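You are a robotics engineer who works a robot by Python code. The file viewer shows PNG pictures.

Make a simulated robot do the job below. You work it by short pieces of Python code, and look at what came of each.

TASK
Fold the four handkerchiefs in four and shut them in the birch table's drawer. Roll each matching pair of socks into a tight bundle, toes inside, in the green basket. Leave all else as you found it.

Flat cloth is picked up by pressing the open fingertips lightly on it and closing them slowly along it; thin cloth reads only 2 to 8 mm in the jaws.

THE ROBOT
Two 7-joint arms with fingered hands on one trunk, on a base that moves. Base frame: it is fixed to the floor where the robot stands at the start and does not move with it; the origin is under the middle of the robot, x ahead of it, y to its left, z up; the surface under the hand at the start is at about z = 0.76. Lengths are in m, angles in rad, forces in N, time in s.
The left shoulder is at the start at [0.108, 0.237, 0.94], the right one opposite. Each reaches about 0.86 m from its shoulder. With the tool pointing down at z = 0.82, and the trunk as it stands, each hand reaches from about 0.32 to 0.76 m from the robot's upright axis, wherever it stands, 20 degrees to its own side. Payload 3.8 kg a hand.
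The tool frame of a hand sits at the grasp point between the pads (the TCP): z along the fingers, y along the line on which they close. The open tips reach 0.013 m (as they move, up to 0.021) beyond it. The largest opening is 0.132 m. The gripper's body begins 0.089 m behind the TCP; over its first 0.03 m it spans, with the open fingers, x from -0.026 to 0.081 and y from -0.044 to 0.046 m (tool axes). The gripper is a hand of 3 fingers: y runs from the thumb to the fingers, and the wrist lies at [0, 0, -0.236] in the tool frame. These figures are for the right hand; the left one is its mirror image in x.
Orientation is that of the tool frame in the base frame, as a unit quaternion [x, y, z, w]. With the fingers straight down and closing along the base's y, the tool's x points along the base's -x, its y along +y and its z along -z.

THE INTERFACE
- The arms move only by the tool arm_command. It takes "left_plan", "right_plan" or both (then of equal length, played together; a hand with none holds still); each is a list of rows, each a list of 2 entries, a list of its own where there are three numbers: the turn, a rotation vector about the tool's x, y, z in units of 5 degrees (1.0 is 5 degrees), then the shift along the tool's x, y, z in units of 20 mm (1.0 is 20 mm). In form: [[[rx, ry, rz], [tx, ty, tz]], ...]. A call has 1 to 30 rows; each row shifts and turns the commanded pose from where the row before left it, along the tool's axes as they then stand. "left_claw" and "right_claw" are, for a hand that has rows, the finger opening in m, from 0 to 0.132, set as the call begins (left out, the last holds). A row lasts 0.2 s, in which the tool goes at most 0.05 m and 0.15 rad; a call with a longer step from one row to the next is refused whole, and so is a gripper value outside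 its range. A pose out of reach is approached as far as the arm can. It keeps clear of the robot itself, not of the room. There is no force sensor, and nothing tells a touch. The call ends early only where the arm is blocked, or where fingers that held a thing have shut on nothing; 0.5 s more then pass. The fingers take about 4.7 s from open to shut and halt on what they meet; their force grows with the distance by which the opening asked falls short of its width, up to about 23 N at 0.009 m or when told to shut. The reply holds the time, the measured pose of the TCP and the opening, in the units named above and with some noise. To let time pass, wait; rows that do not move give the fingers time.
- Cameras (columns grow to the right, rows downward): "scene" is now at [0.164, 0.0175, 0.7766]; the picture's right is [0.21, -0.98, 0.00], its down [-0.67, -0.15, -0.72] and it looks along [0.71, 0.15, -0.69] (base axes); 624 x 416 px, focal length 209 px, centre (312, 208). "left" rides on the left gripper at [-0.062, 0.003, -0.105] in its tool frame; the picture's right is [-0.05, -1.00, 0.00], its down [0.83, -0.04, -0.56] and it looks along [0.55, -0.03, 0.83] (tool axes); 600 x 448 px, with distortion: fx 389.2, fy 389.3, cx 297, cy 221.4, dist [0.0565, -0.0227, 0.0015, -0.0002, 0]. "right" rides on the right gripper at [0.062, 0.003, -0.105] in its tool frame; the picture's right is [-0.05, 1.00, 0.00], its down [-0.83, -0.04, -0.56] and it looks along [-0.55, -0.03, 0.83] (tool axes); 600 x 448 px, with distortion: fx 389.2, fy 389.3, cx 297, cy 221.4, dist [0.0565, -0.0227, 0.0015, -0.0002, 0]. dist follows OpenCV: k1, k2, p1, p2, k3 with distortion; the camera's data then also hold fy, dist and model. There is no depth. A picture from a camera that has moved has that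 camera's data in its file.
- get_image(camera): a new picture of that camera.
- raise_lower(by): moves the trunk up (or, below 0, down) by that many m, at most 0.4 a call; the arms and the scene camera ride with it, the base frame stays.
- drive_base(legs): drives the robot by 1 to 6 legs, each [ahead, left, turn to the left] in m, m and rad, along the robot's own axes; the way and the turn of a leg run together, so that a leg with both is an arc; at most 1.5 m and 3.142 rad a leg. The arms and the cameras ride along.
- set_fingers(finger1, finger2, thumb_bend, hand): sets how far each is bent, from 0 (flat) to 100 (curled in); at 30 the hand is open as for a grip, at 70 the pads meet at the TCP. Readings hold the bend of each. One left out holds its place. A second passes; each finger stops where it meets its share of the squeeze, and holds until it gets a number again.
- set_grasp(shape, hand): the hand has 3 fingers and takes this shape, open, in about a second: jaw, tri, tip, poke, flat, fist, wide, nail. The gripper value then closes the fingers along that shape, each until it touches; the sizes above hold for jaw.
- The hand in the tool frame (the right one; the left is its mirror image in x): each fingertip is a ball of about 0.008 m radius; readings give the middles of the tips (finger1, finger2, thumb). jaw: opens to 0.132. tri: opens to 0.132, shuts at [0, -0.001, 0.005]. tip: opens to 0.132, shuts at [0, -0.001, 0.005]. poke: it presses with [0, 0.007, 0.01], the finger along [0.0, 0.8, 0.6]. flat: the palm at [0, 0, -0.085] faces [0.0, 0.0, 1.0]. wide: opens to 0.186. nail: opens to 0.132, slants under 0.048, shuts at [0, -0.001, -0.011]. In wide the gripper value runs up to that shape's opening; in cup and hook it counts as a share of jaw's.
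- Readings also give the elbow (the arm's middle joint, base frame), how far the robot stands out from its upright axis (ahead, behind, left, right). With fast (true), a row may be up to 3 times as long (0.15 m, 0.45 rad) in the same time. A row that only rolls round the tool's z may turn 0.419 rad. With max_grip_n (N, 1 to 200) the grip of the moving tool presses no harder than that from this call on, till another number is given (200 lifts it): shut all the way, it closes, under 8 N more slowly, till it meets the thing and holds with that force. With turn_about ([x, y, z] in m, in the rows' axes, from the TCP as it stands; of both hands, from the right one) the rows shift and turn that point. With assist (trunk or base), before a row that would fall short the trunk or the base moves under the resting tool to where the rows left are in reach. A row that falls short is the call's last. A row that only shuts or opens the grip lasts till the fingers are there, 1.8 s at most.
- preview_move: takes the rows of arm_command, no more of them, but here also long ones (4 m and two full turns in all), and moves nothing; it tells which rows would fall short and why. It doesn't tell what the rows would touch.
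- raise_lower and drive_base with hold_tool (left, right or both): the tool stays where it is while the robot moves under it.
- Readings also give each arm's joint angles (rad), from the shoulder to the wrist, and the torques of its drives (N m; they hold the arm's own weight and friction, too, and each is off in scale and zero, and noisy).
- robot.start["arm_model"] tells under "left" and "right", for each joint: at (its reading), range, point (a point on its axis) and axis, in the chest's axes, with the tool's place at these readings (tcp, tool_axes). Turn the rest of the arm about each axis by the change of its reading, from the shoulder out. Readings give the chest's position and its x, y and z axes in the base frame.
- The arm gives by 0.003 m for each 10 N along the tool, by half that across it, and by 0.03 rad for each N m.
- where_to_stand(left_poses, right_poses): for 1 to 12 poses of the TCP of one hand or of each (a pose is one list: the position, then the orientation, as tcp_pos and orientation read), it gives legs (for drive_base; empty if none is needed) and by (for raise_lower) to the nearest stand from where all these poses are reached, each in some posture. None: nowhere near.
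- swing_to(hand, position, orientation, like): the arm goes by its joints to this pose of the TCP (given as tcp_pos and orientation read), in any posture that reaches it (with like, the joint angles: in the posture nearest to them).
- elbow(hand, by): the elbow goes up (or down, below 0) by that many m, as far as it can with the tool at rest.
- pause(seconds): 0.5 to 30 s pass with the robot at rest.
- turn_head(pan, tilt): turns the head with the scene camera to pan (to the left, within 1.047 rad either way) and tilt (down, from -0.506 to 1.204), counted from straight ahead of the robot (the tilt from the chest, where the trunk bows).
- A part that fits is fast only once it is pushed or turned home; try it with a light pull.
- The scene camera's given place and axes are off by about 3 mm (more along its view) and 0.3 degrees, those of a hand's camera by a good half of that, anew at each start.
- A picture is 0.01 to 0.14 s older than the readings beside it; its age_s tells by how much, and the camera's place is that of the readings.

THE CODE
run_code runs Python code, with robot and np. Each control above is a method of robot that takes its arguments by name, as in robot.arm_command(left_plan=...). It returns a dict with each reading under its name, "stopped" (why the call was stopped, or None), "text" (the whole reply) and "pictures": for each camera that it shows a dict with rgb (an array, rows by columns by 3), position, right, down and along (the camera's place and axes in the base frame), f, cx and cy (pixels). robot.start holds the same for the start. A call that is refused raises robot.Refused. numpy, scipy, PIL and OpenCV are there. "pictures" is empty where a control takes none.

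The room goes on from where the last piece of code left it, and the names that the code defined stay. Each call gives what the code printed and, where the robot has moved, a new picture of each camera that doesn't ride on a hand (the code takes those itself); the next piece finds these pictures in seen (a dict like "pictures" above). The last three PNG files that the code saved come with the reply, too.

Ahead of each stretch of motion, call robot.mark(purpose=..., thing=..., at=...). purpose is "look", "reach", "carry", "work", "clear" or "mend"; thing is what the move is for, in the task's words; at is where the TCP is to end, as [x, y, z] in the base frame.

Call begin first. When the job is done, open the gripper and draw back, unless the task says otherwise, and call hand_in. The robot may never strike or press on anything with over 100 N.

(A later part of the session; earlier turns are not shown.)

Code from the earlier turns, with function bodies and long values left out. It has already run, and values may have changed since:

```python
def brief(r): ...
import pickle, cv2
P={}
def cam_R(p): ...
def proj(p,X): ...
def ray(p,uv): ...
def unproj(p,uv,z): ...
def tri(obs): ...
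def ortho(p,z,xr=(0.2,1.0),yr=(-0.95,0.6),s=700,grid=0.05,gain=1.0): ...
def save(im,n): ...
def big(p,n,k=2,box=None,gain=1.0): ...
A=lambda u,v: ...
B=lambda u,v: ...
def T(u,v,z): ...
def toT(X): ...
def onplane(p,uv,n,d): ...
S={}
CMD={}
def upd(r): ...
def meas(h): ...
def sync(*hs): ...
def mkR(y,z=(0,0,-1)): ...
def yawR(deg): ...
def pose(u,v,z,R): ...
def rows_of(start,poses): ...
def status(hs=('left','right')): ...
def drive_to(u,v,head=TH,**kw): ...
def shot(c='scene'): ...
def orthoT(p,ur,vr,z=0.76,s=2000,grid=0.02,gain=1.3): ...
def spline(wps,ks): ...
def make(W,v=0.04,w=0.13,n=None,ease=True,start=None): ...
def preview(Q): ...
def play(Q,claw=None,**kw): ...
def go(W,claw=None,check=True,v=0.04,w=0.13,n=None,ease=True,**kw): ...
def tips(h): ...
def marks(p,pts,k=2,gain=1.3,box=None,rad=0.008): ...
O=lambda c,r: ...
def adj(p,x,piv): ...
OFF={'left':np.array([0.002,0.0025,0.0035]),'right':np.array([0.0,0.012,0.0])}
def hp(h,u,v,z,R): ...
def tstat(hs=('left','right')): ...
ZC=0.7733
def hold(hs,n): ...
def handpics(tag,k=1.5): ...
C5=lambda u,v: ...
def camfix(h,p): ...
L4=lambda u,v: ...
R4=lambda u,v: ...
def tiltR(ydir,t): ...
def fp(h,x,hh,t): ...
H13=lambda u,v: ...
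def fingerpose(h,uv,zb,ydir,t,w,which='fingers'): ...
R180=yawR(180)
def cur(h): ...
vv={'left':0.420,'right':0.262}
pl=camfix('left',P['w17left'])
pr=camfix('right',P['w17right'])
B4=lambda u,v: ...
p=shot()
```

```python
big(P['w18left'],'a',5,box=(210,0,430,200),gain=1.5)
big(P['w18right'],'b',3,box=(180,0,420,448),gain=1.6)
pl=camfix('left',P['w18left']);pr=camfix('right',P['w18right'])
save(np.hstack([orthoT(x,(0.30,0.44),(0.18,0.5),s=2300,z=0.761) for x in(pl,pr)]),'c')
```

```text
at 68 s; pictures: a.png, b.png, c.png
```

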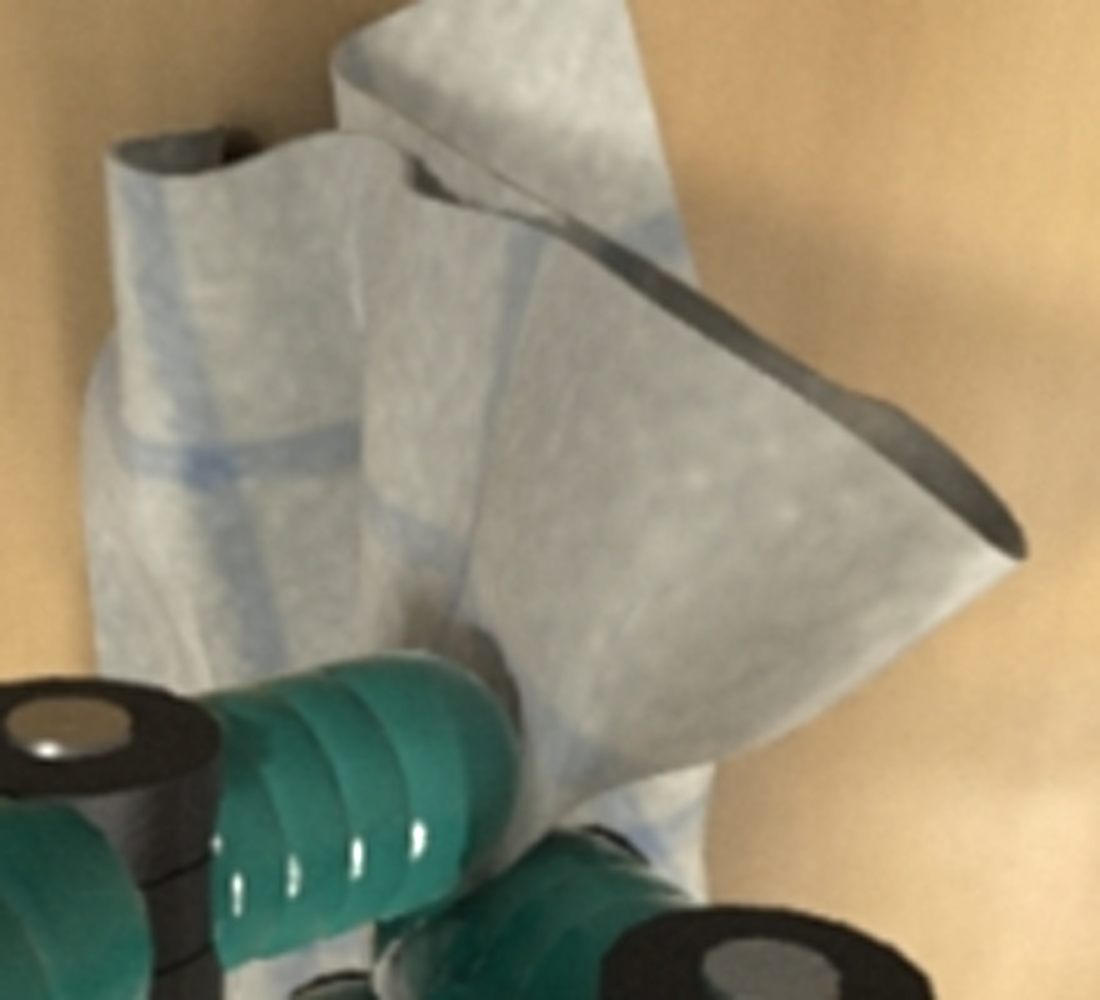

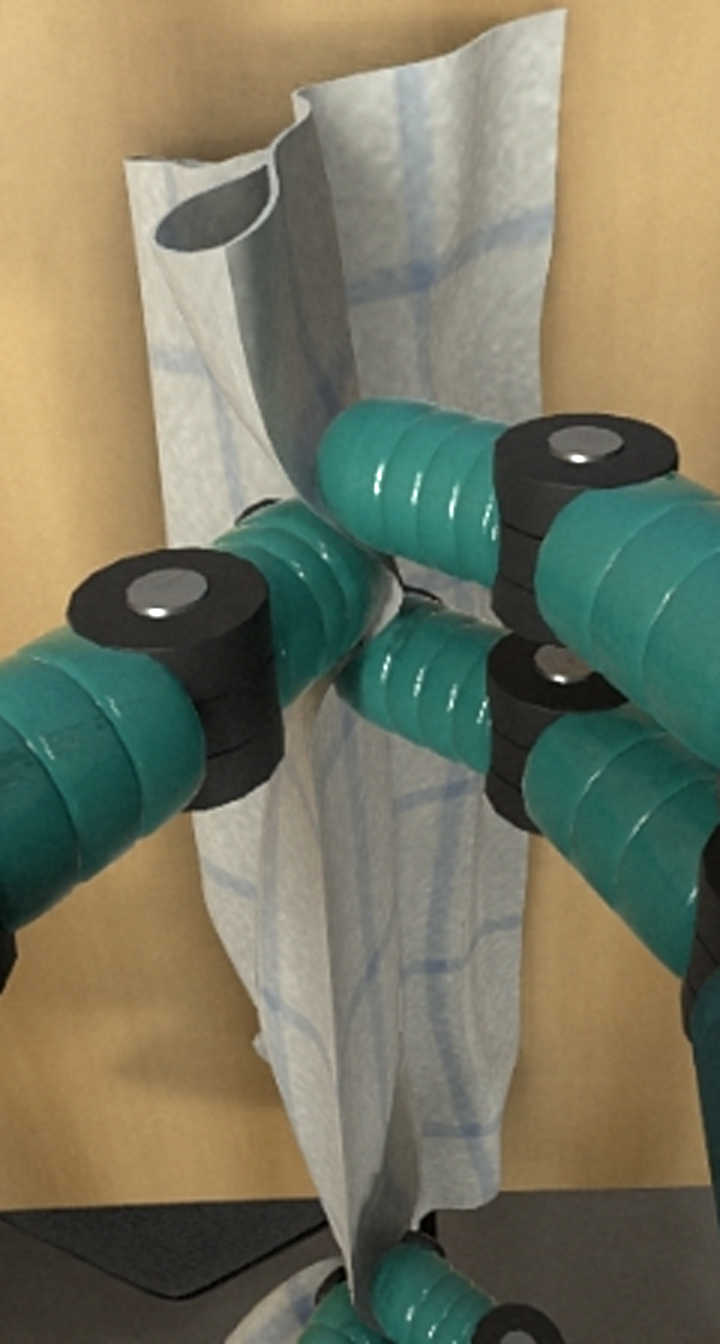

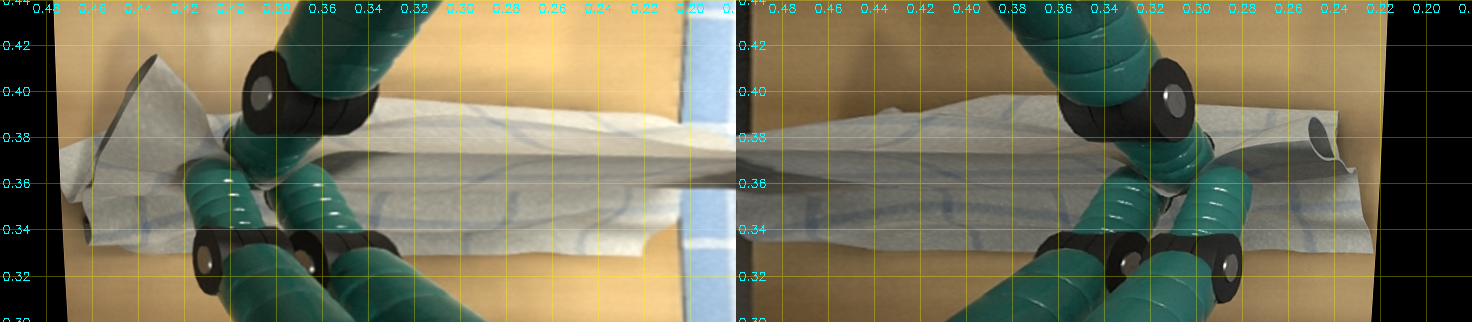

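```python
go({'left':[hp('left',0.42,0.423,ZC+0.060,yawR(172)),hp('left',0.447,0.421,ZC+0.042,yawR(166))],'right':[hp('right',0.382,0.268,ZC+0.050,yawR(172)),hp('right',0.398,0.270,ZC+0.036,yawR(166))]},v=0.012)
handpics('w19',1.3)
p=shot();P['w19']=p;big(p,'b',4,box=(180,90,440,290),gain=1.3)
```

```text
at 71 s; pictures: scene, hands.png, b.png
```

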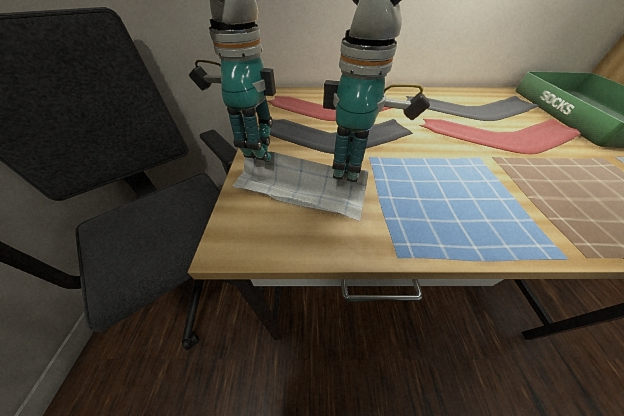

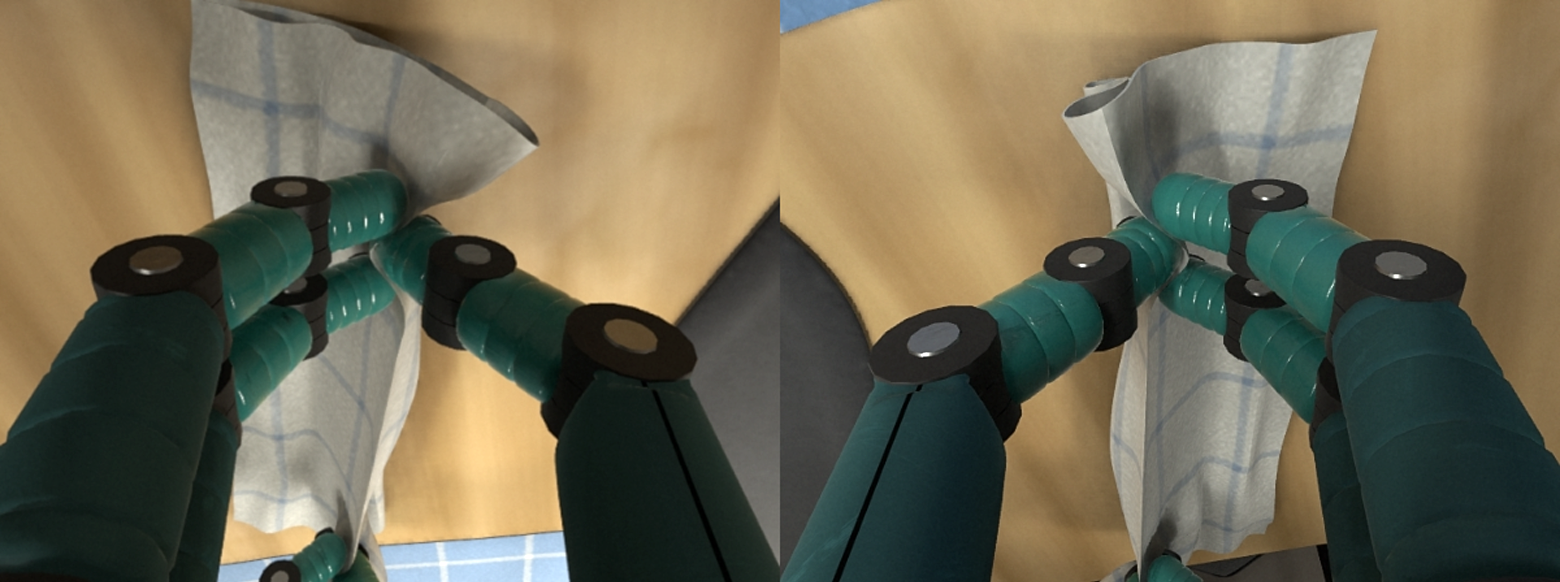

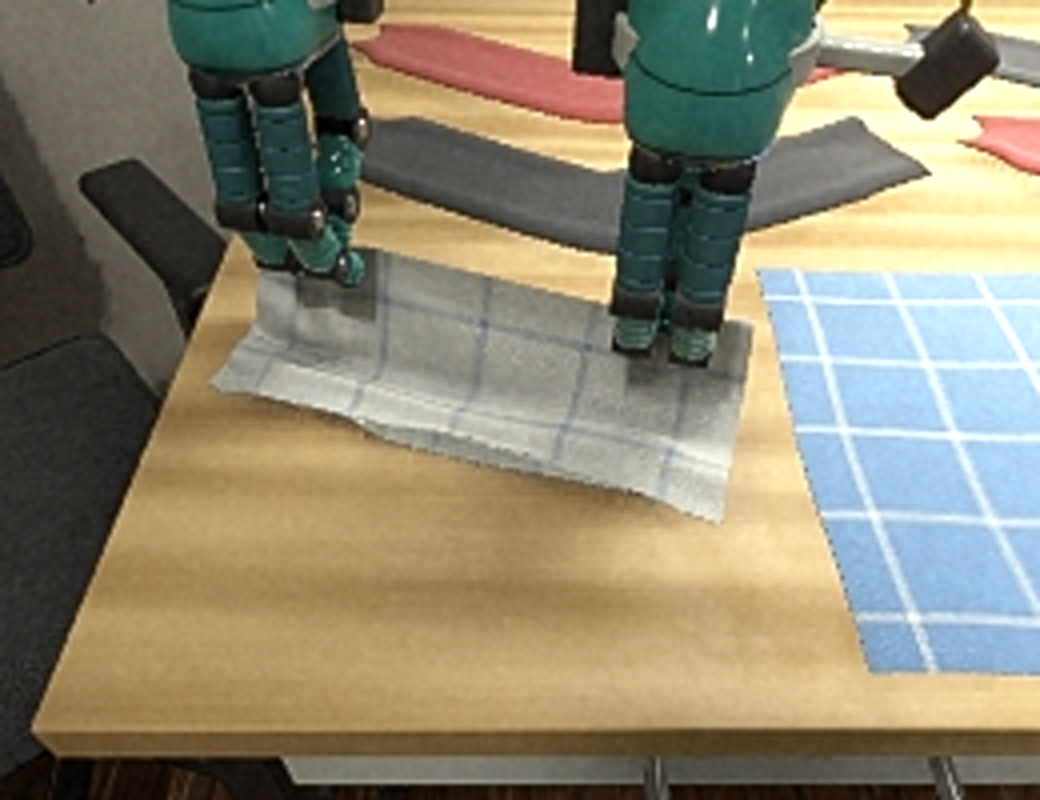

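```python
g=np.array([np.cos(np.radians(166)),np.sin(np.radians(166))])
go({'left':[hp('left',0.468,0.416,ZC+0.010,tiltR(g,-18))],'right':[hp('right',0.418,0.266,ZC+0.010,tiltR(g,-18))]},v=0.010,w=0.07)
robot.mark(purpose='clear',thing='white handkerchief',at=T(0.42,0.2,0.86).tolist())
Q1=make({'left':[hp('left',0.478,0.414,ZC+0.018,tiltR(g,-15)),hp('left',0.475,0.44,ZC+0.07,yawR(166))],'right':[hp('right',0.428,0.264,ZC+0.018,tiltR(g,-15)),hp('right',0.42,0.23,ZC+0.07,yawR(166))]},v=0.015,w=0.07)
play({h:[CMD[h]]*2+Q1[h] for h in Q1},claw={'left':0.03,'right':0.03})
handpics('w20',1.3)
p=shot();P['w20']=p;big(p,'b',5,box=(200,120,420,260),gain=1.3);save(orthoT(p,(0.28,0.56),(0.16,0.52),s=3000),'a')
```

```text
at 76 s; pictures: scene, hands.png, b.png, a.png
```

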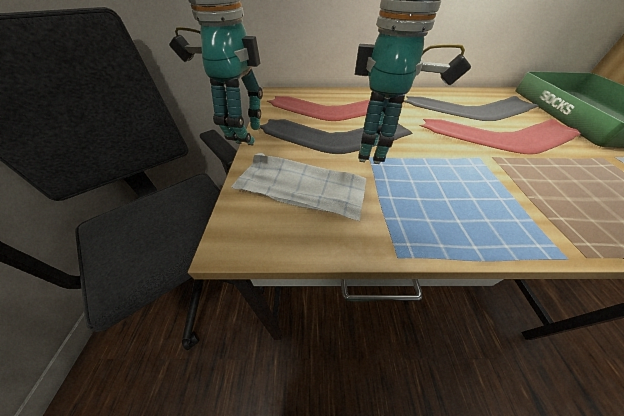

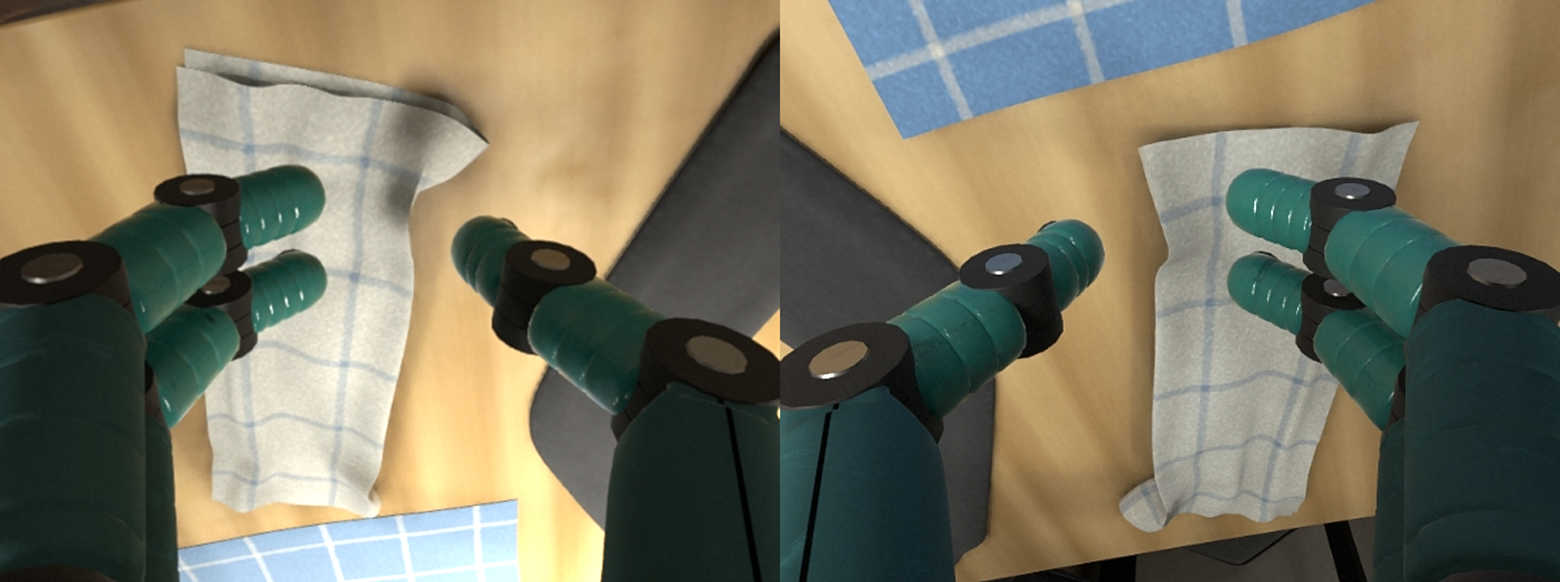

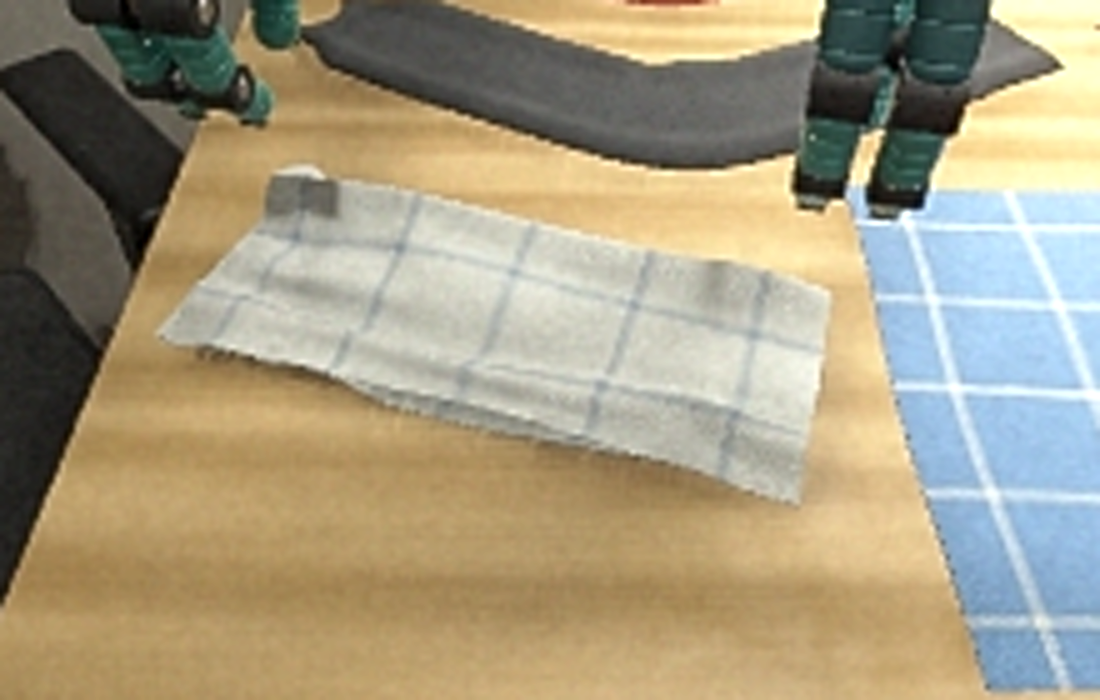

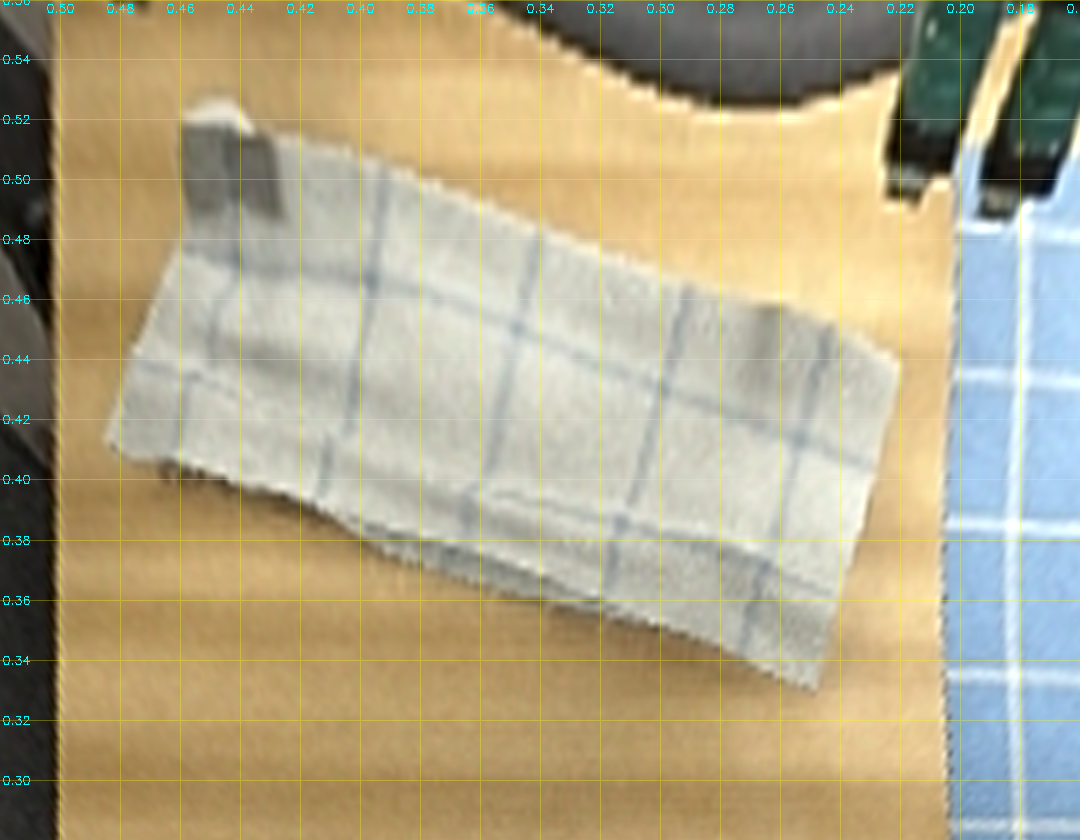

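```python
robot.mark(purpose='reach',thing='blue handkerchief',at=T(0.385,-0.02,0.84).tolist())
drive_to(-0.07,0.078)
tstat()
p=shot();P['b0']=p;save(orthoT(p,(0.22,0.56),(-0.1,0.26),s=2800),'a')
```

```text
base uv [-0.077  0.084  0.   ] head -0.1
left true uvz [0.4693 0.1972 0.8465] err [0. 0. 0.] rot err [0. 0. 0.] open 0.0298 tips [[-11.8, 23.0, 4.9], [11.9, 23.6, 5.6], [-0.3, -24.9, 4.3]] tq [15.73, 4.36, 5.61, 2.44, 0.1, -0.09, 0.02]
right true uvz [ 0.4174 -0.0126  0.8432] err [0. 0. 0.] rot err [0. 0. 0.] open 0.0304 tips [[12.8, 23.9, 5.0], [-12.4, 23.9, 5.0], [0.3, -23.9, 3.8]] tq [15.38, 4.55, 6.69, 0.27, 0.01, -0.09, 0.05]
at 79 s; pictures: scene, a.png
```

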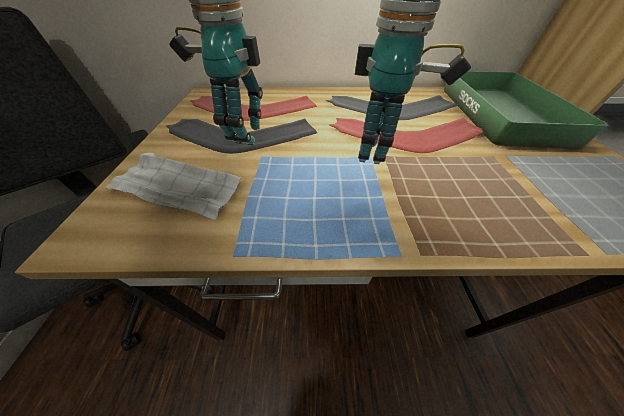

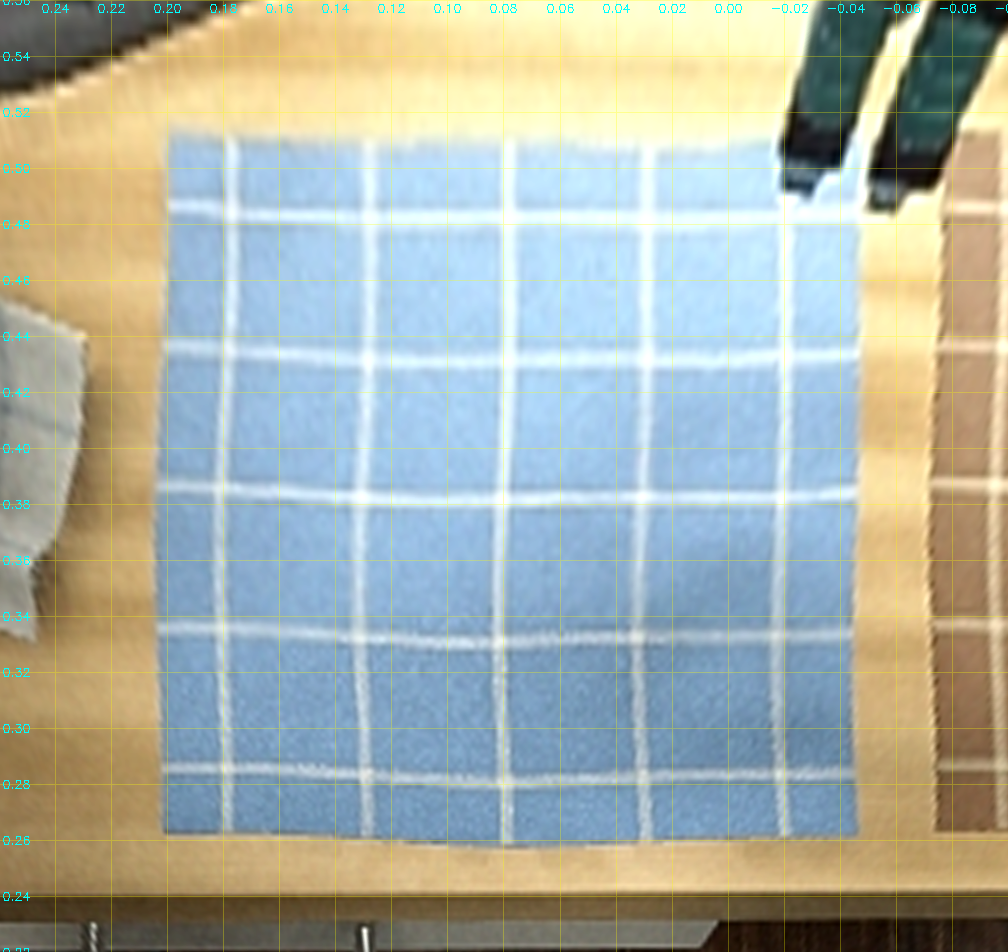

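```python
c0={'left':np.array([0.3865,0.164]),'right':np.array([0.385,-0.007])}
robot.mark(purpose='reach',thing='blue handkerchief',at=T(0.385,-0.019,0.771).tolist())
go({h:[hp(h,*c0[h],0.80,R180),hp(h,*c0[h],0.7708,R180)] for h in c0},claw={'left':0.04,'right':0.04},v=0.018,w=0.08)
tstat()
def handortho(tag,ur,vr,z=0.76,s=2300):
    ims=[]
    for h in('left','right'):
        P[tag+h]=shot(h);q=camfix(h,P[tag+h]);im=orthoT(q,ur,vr,s=s,z=z)
        for X in toT(tips(h))+OFF[h]: cv2.circle(im,(int((vr[1]-X[1])*s),int((ur[1]-X[0])*s)),5,(255,0,255),2)
        ims.append(im)
    save(np.hstack(ims),'ho')
handortho('b1',(0.30,0.47),(-0.07,0.23))
```

```text
left true uvz [0.3868 0.1628 0.7738] err [ 0.3 -1.2  3. ] rot err [ 0.  0. -0.] open 0.0392 tips [[-11.5, 27.9, 5.2], [12.8, 28.0, 5.9], [0.6, -29.2, 3.6]] tq [11.59, 2.18, 3.84, 1.84, 0.03, -0.27, 0.02]
right true uvz [ 0.3852 -0.0078  0.7728] err [ 0.2 -0.8  2. ] rot err [-0.1 -0.1 -0. ] open 0.04 tips [[12.2, 28.2, 4.4], [-12.2, 27.8, 5.2], [0.1, -28.9, 4.0]] tq [12.37, 3.44, 5.07, 0.57, -0.02, 0.23, -0.03]
at 81 s; pictures: scene, ho.png
```

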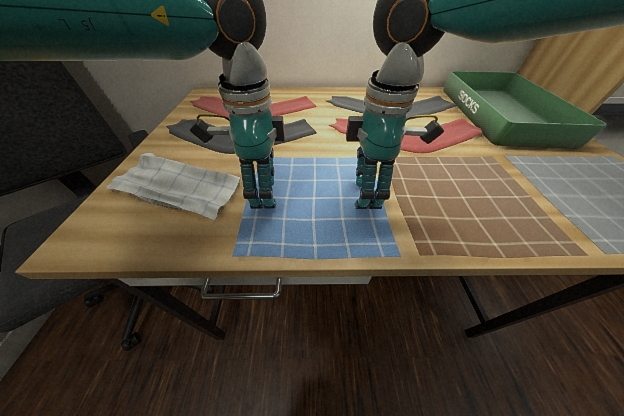

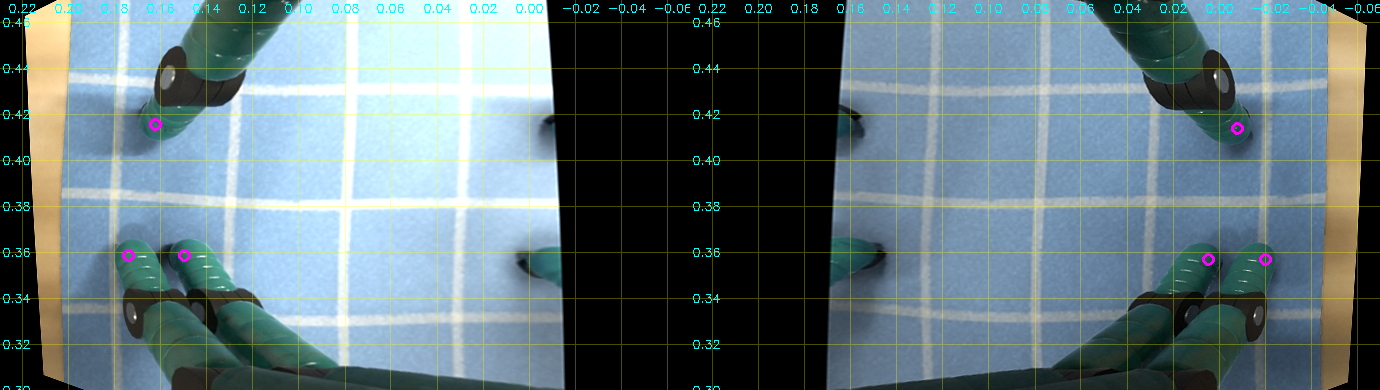

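```python
robot.mark(purpose='work',thing='blue handkerchief',at=T(0.28,-0.019,0.785).tolist())
go({h:[hp(h,c0[h][0]-0.002,c0[h][1],0.7708,R180)] for h in c0},claw={'left':0.002,'right':0.002},n=7,ease=False)
tstat();handpics('b2',1.3)
ok=all(abs(S[h+'_fingertips'][0][1]-S[h+'_fingertips'][2][1])<0.02 for h in c0)
```

```text
left true uvz [0.3861 0.1611 0.7745] err [ 1.6 -2.9  3.7] rot err [0.4 0.2 0. ] open 0.0 tips [[-12.5, 5.2, 4.6], [11.5, 3.0, 4.9], [0.1, -4.6, 3.3]] tq [9.81, 4.22, 2.78, 1.52, 0.12, 0.68, 0.06]
right true uvz [ 0.3842 -0.0065  0.7736] err [1.2 0.5 2.8] rot err [ 0.2 -0.4 -0. ] open 0.0 tips [[12.3, 0.8, 3.9], [-11.3, 4.3, 6.3], [0.2, -6.7, 5.0]] tq [11.54, 5.0, 3.8, 0.45, -0.04, -0.68, 0.06]
at 85 s; pictures: scene, hands.png
```

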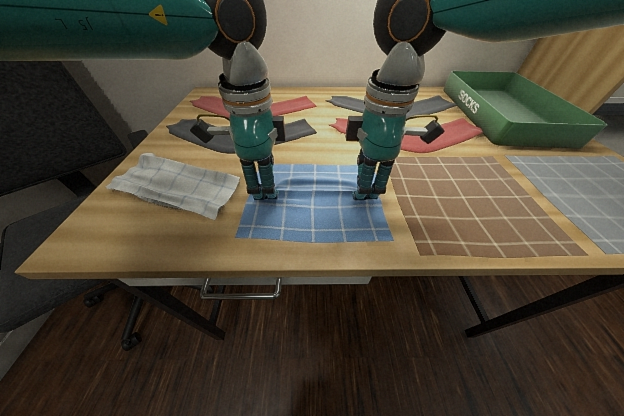

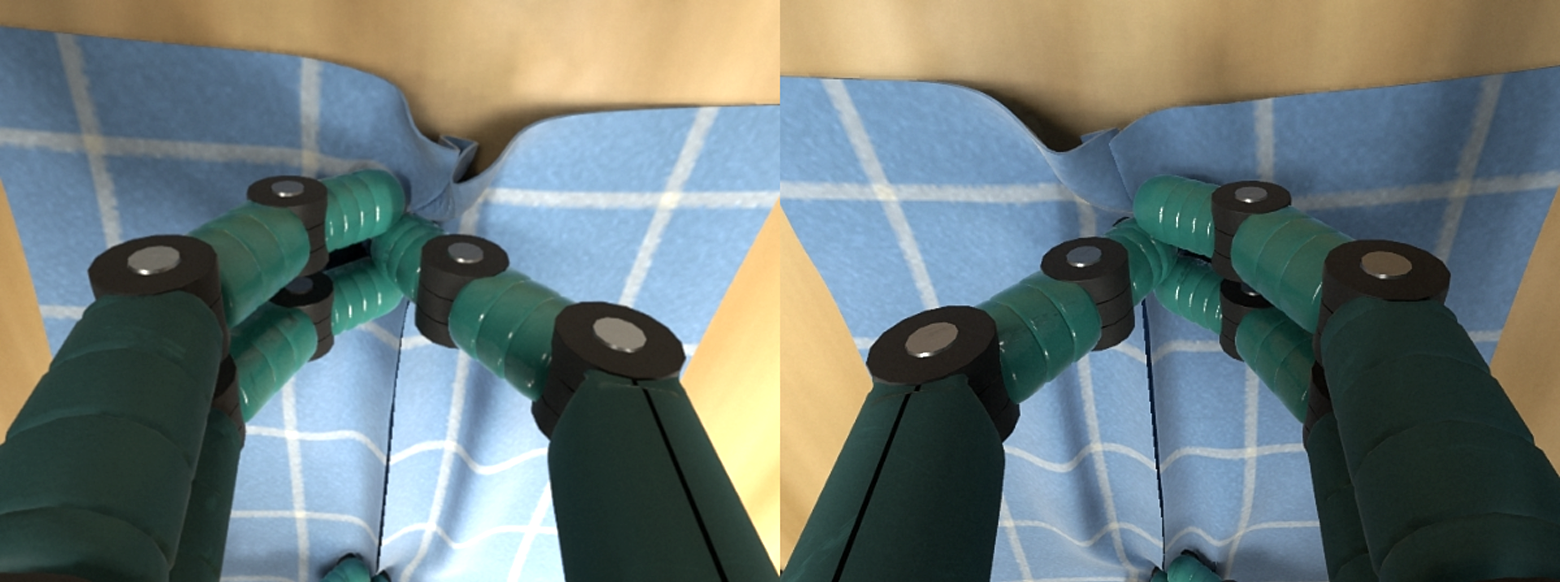

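```python
big(P['b2left'],'a',5,box=(220,40,460,240),gain=1.5)
big(P['b2right'],'b',5,box=(140,40,380,240),gain=1.5)
big(P['b1right'],'c',5,box=(100,300,500,448),gain=1.5)
```

```text
at 85 s; pictures: a.png, b.png, c.png
```

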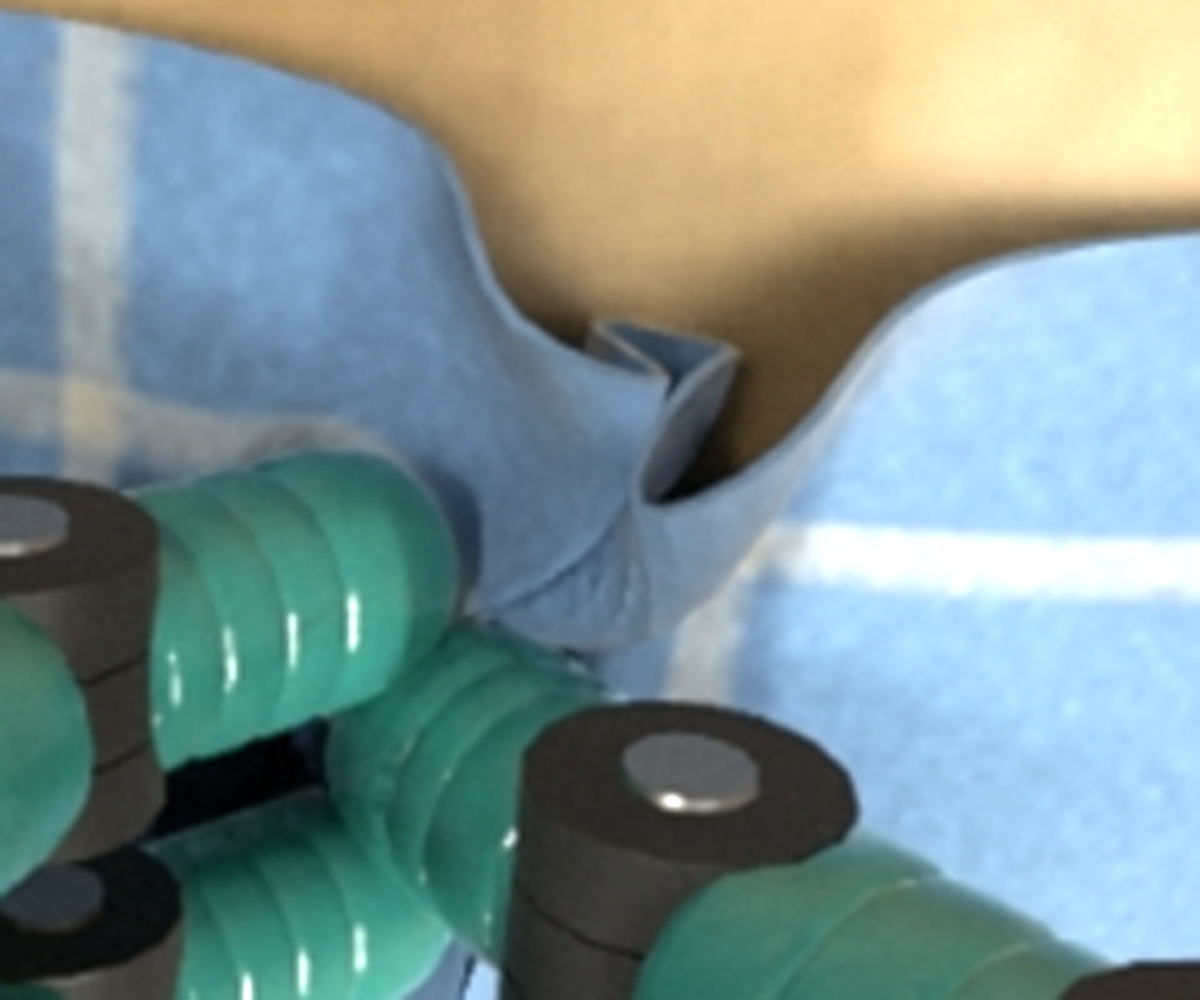

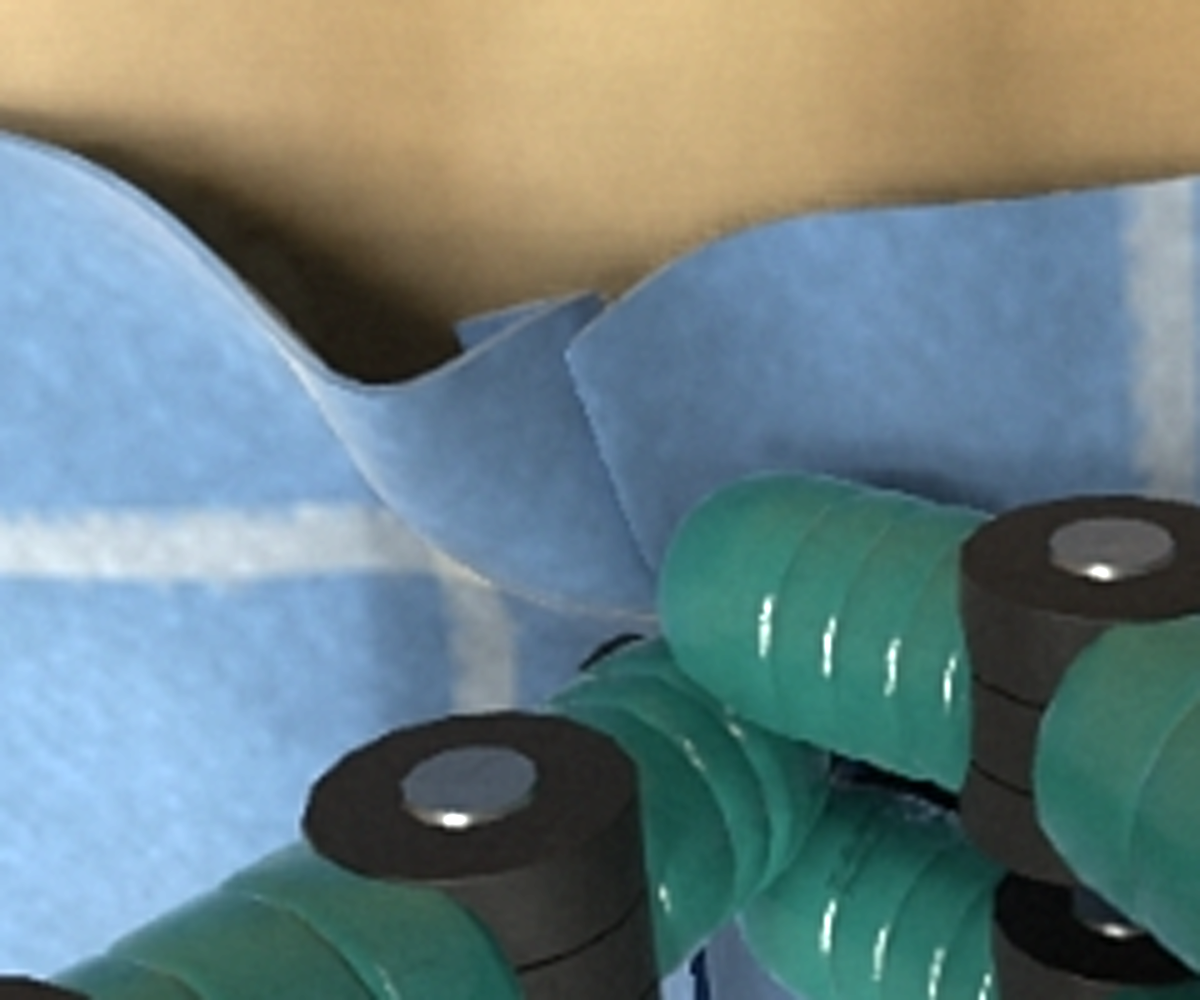

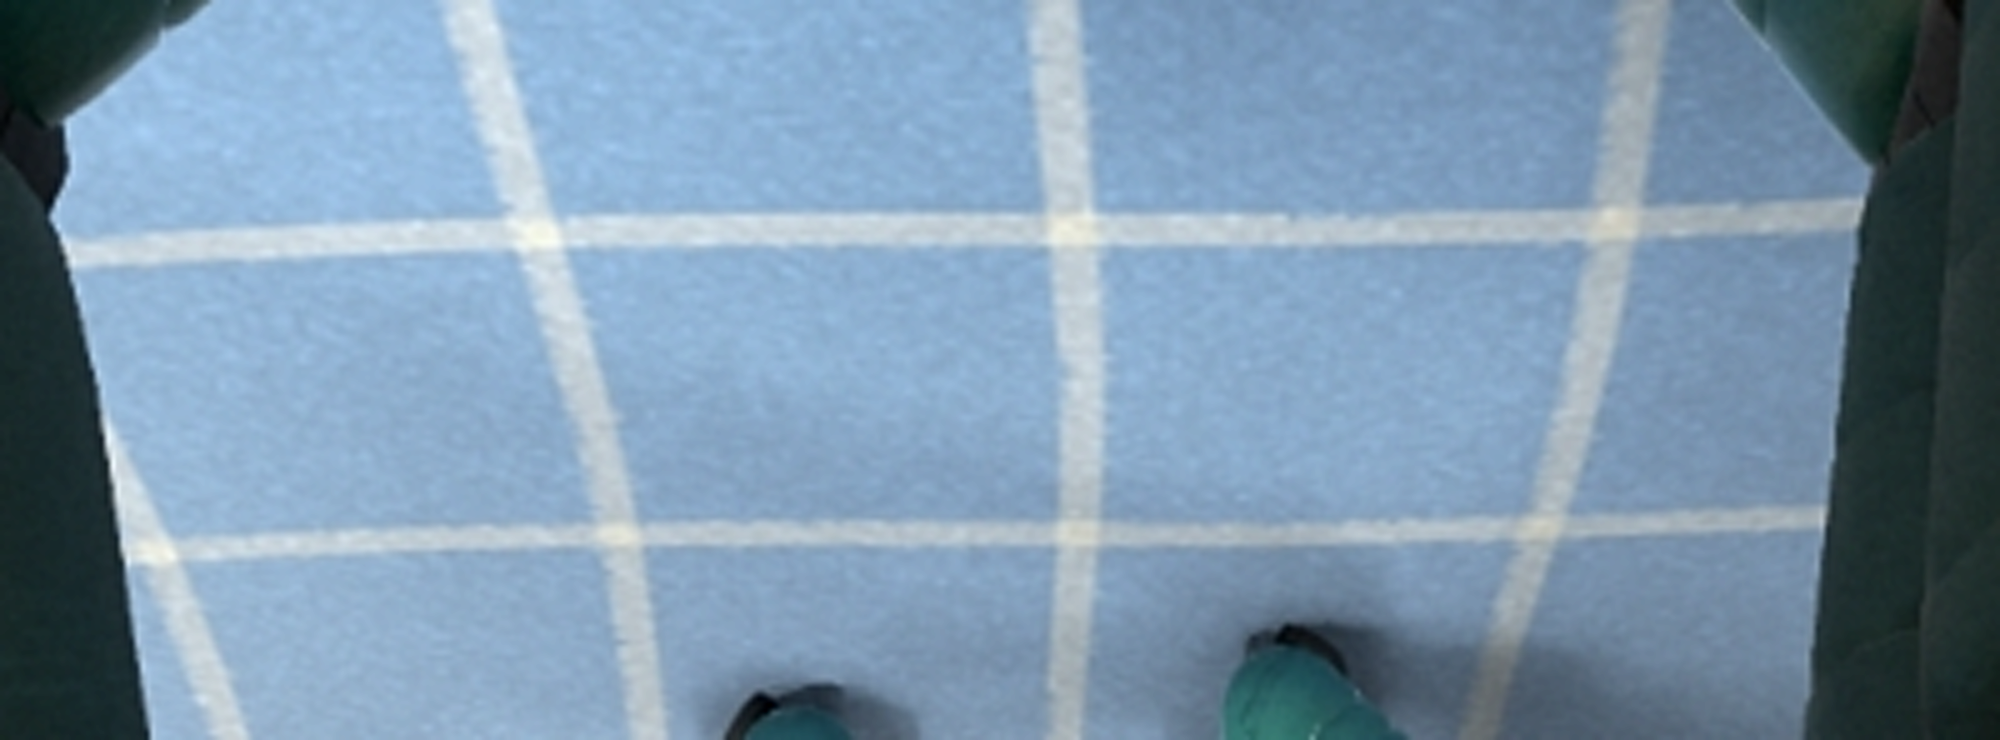

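```python
robot.mark(purpose='mend',thing='blue handkerchief',at=T(0.385,-0.019,0.771).tolist())
go({h:[hp(h,c0[h][0]-0.001,c0[h][1],0.7712,R180)] for h in c0},claw={'left':0.043,'right':0.043},n=8,ease=False)
tstat();handpics('b3',1.3)
handortho('b3',(0.30,0.47),(-0.07,0.23))
```

```text
left true uvz [0.3843 0.1626 0.7743] err [-1.2 -1.4  3.1] rot err [-0.2  0.   0. ] open 0.042 tips [[-12.2, 29.5, 5.0], [11.6, 29.3, 4.5], [-0.2, -31.0, 4.1]] tq [11.4, 3.17, 3.8, 1.92, -0.18, -0.34, 0.05]
right true uvz [ 0.3833 -0.0078  0.773 ] err [-0.7 -0.8  1.8] rot err [-0.2 -0.1  0. ] open 0.0448 tips [[11.5, 31.8, 5.2], [-11.2, 31.0, 5.0], [-0.3, -30.3, 4.0]] tq [12.68, 3.09, 4.93, 1.24, 0.08, -0.15, -0.02]
at 88 s; pictures: scene, hands.png, ho.png
```

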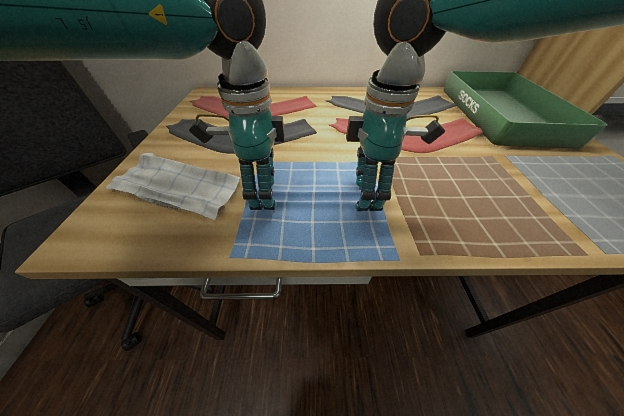

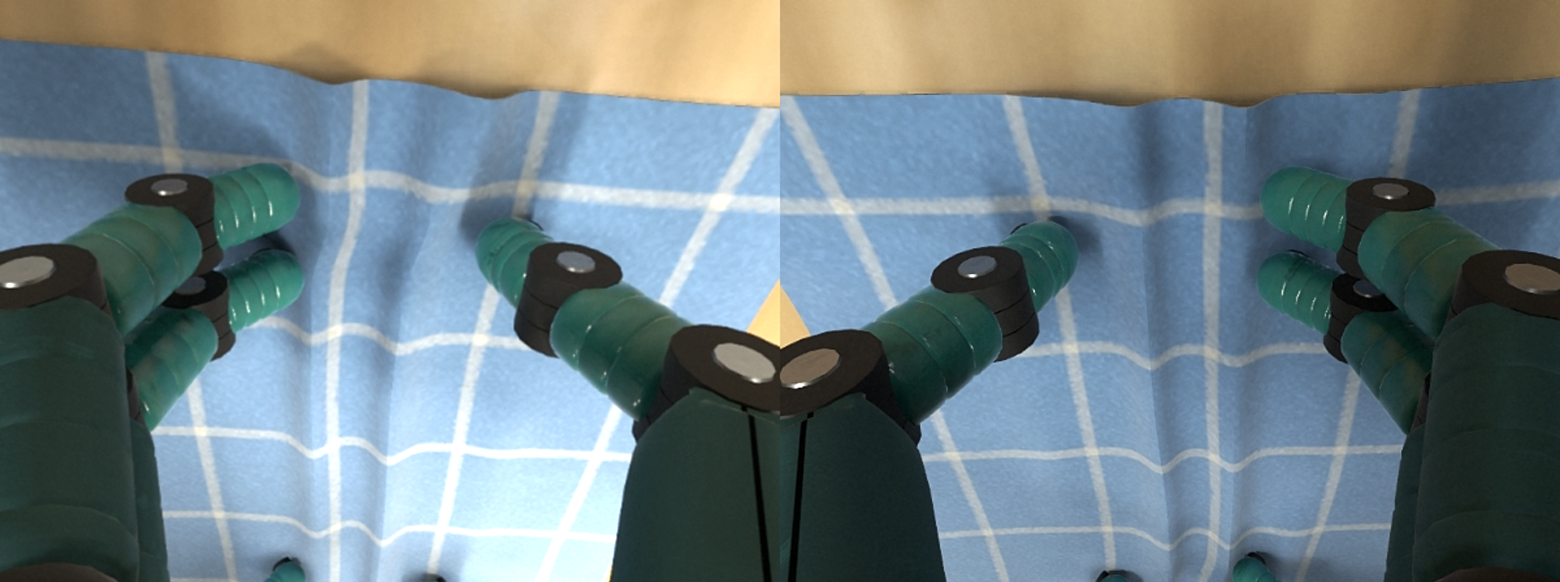

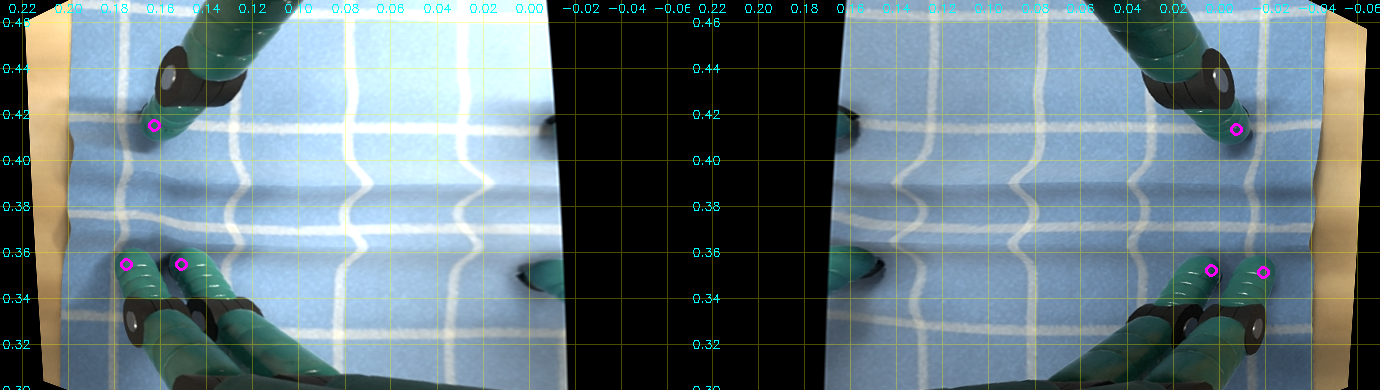

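```python
c0={'left':np.array([0.375,0.164]),'right':np.array([0.371,-0.007])}
go({h:[hp(h,*cur(h)[:2],0.785,R180)] for h in c0},v=0.008)
go({h:[hp(h,*c0[h],0.785,R180)] for h in c0},claw={'left':0.021,'right':0.021},n=4)
go({h:[hp(h,*c0[h],0.7713,R180)] for h in c0},v=0.006)
tstat();handpics('b4',1.3);import shutil;shutil.copy('hands.png','a.png')
go({h:[hp(h,c0[h][0]-0.012,c0[h][1],0.7713,R180)] for h in c0},claw={'left':0.002,'right':0.002},n=4,ease=False)
tstat();handpics('b5',1.3)
```

```text
left true uvz [0.3745 0.1631 0.7737] err [-0.5 -0.9  2.4] rot err [0.1 0.1 0. ] open 0.0212 tips [[-12.6, 17.8, 5.5], [11.9, 18.4, 5.2], [-0.7, -18.9, 4.0]] tq [10.37, 3.49, 3.3, 1.96, -0.03, -0.05, 0.07]
right true uvz [ 0.3702 -0.0068  0.7728] err [-0.8  0.2  1.5] rot err [-0.1 -0.2 -0. ] open 0.0212 tips [[12.2, 18.8, 4.9], [-11.9, 17.9, 4.5], [0.7, -19.0, 4.5]] tq [11.24, 3.77, 4.23, 1.07, -0.11, 0.07, 0.01]
left true uvz [0.3639 0.1627 0.7744] err [ 0.9 -1.3  3.1] rot err [0.7 0.1 0. ] open 0.0 tips [[-11.2, 6.0, 4.5], [11.5, 5.8, 5.4], [-0.1, -8.0, 5.7]] tq [8.1, 3.1, 2.19, 2.27, 0.64, 0.36, 0.09]
right true uvz [ 0.3596 -0.0067  0.7739] err [0.6 0.3 2.6] rot err [ 0.2 -0.3 -0. ] open 0.0 tips [[11.6, 5.8, 5.8], [-11.6, 6.3, 6.5], [0.1, -7.8, 5.1]] tq [10.16, 4.24, 3.39, 0.85, 0.15, -0.25, -0.04]
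at 94 s; pictures: scene, a.png, hands.png
```

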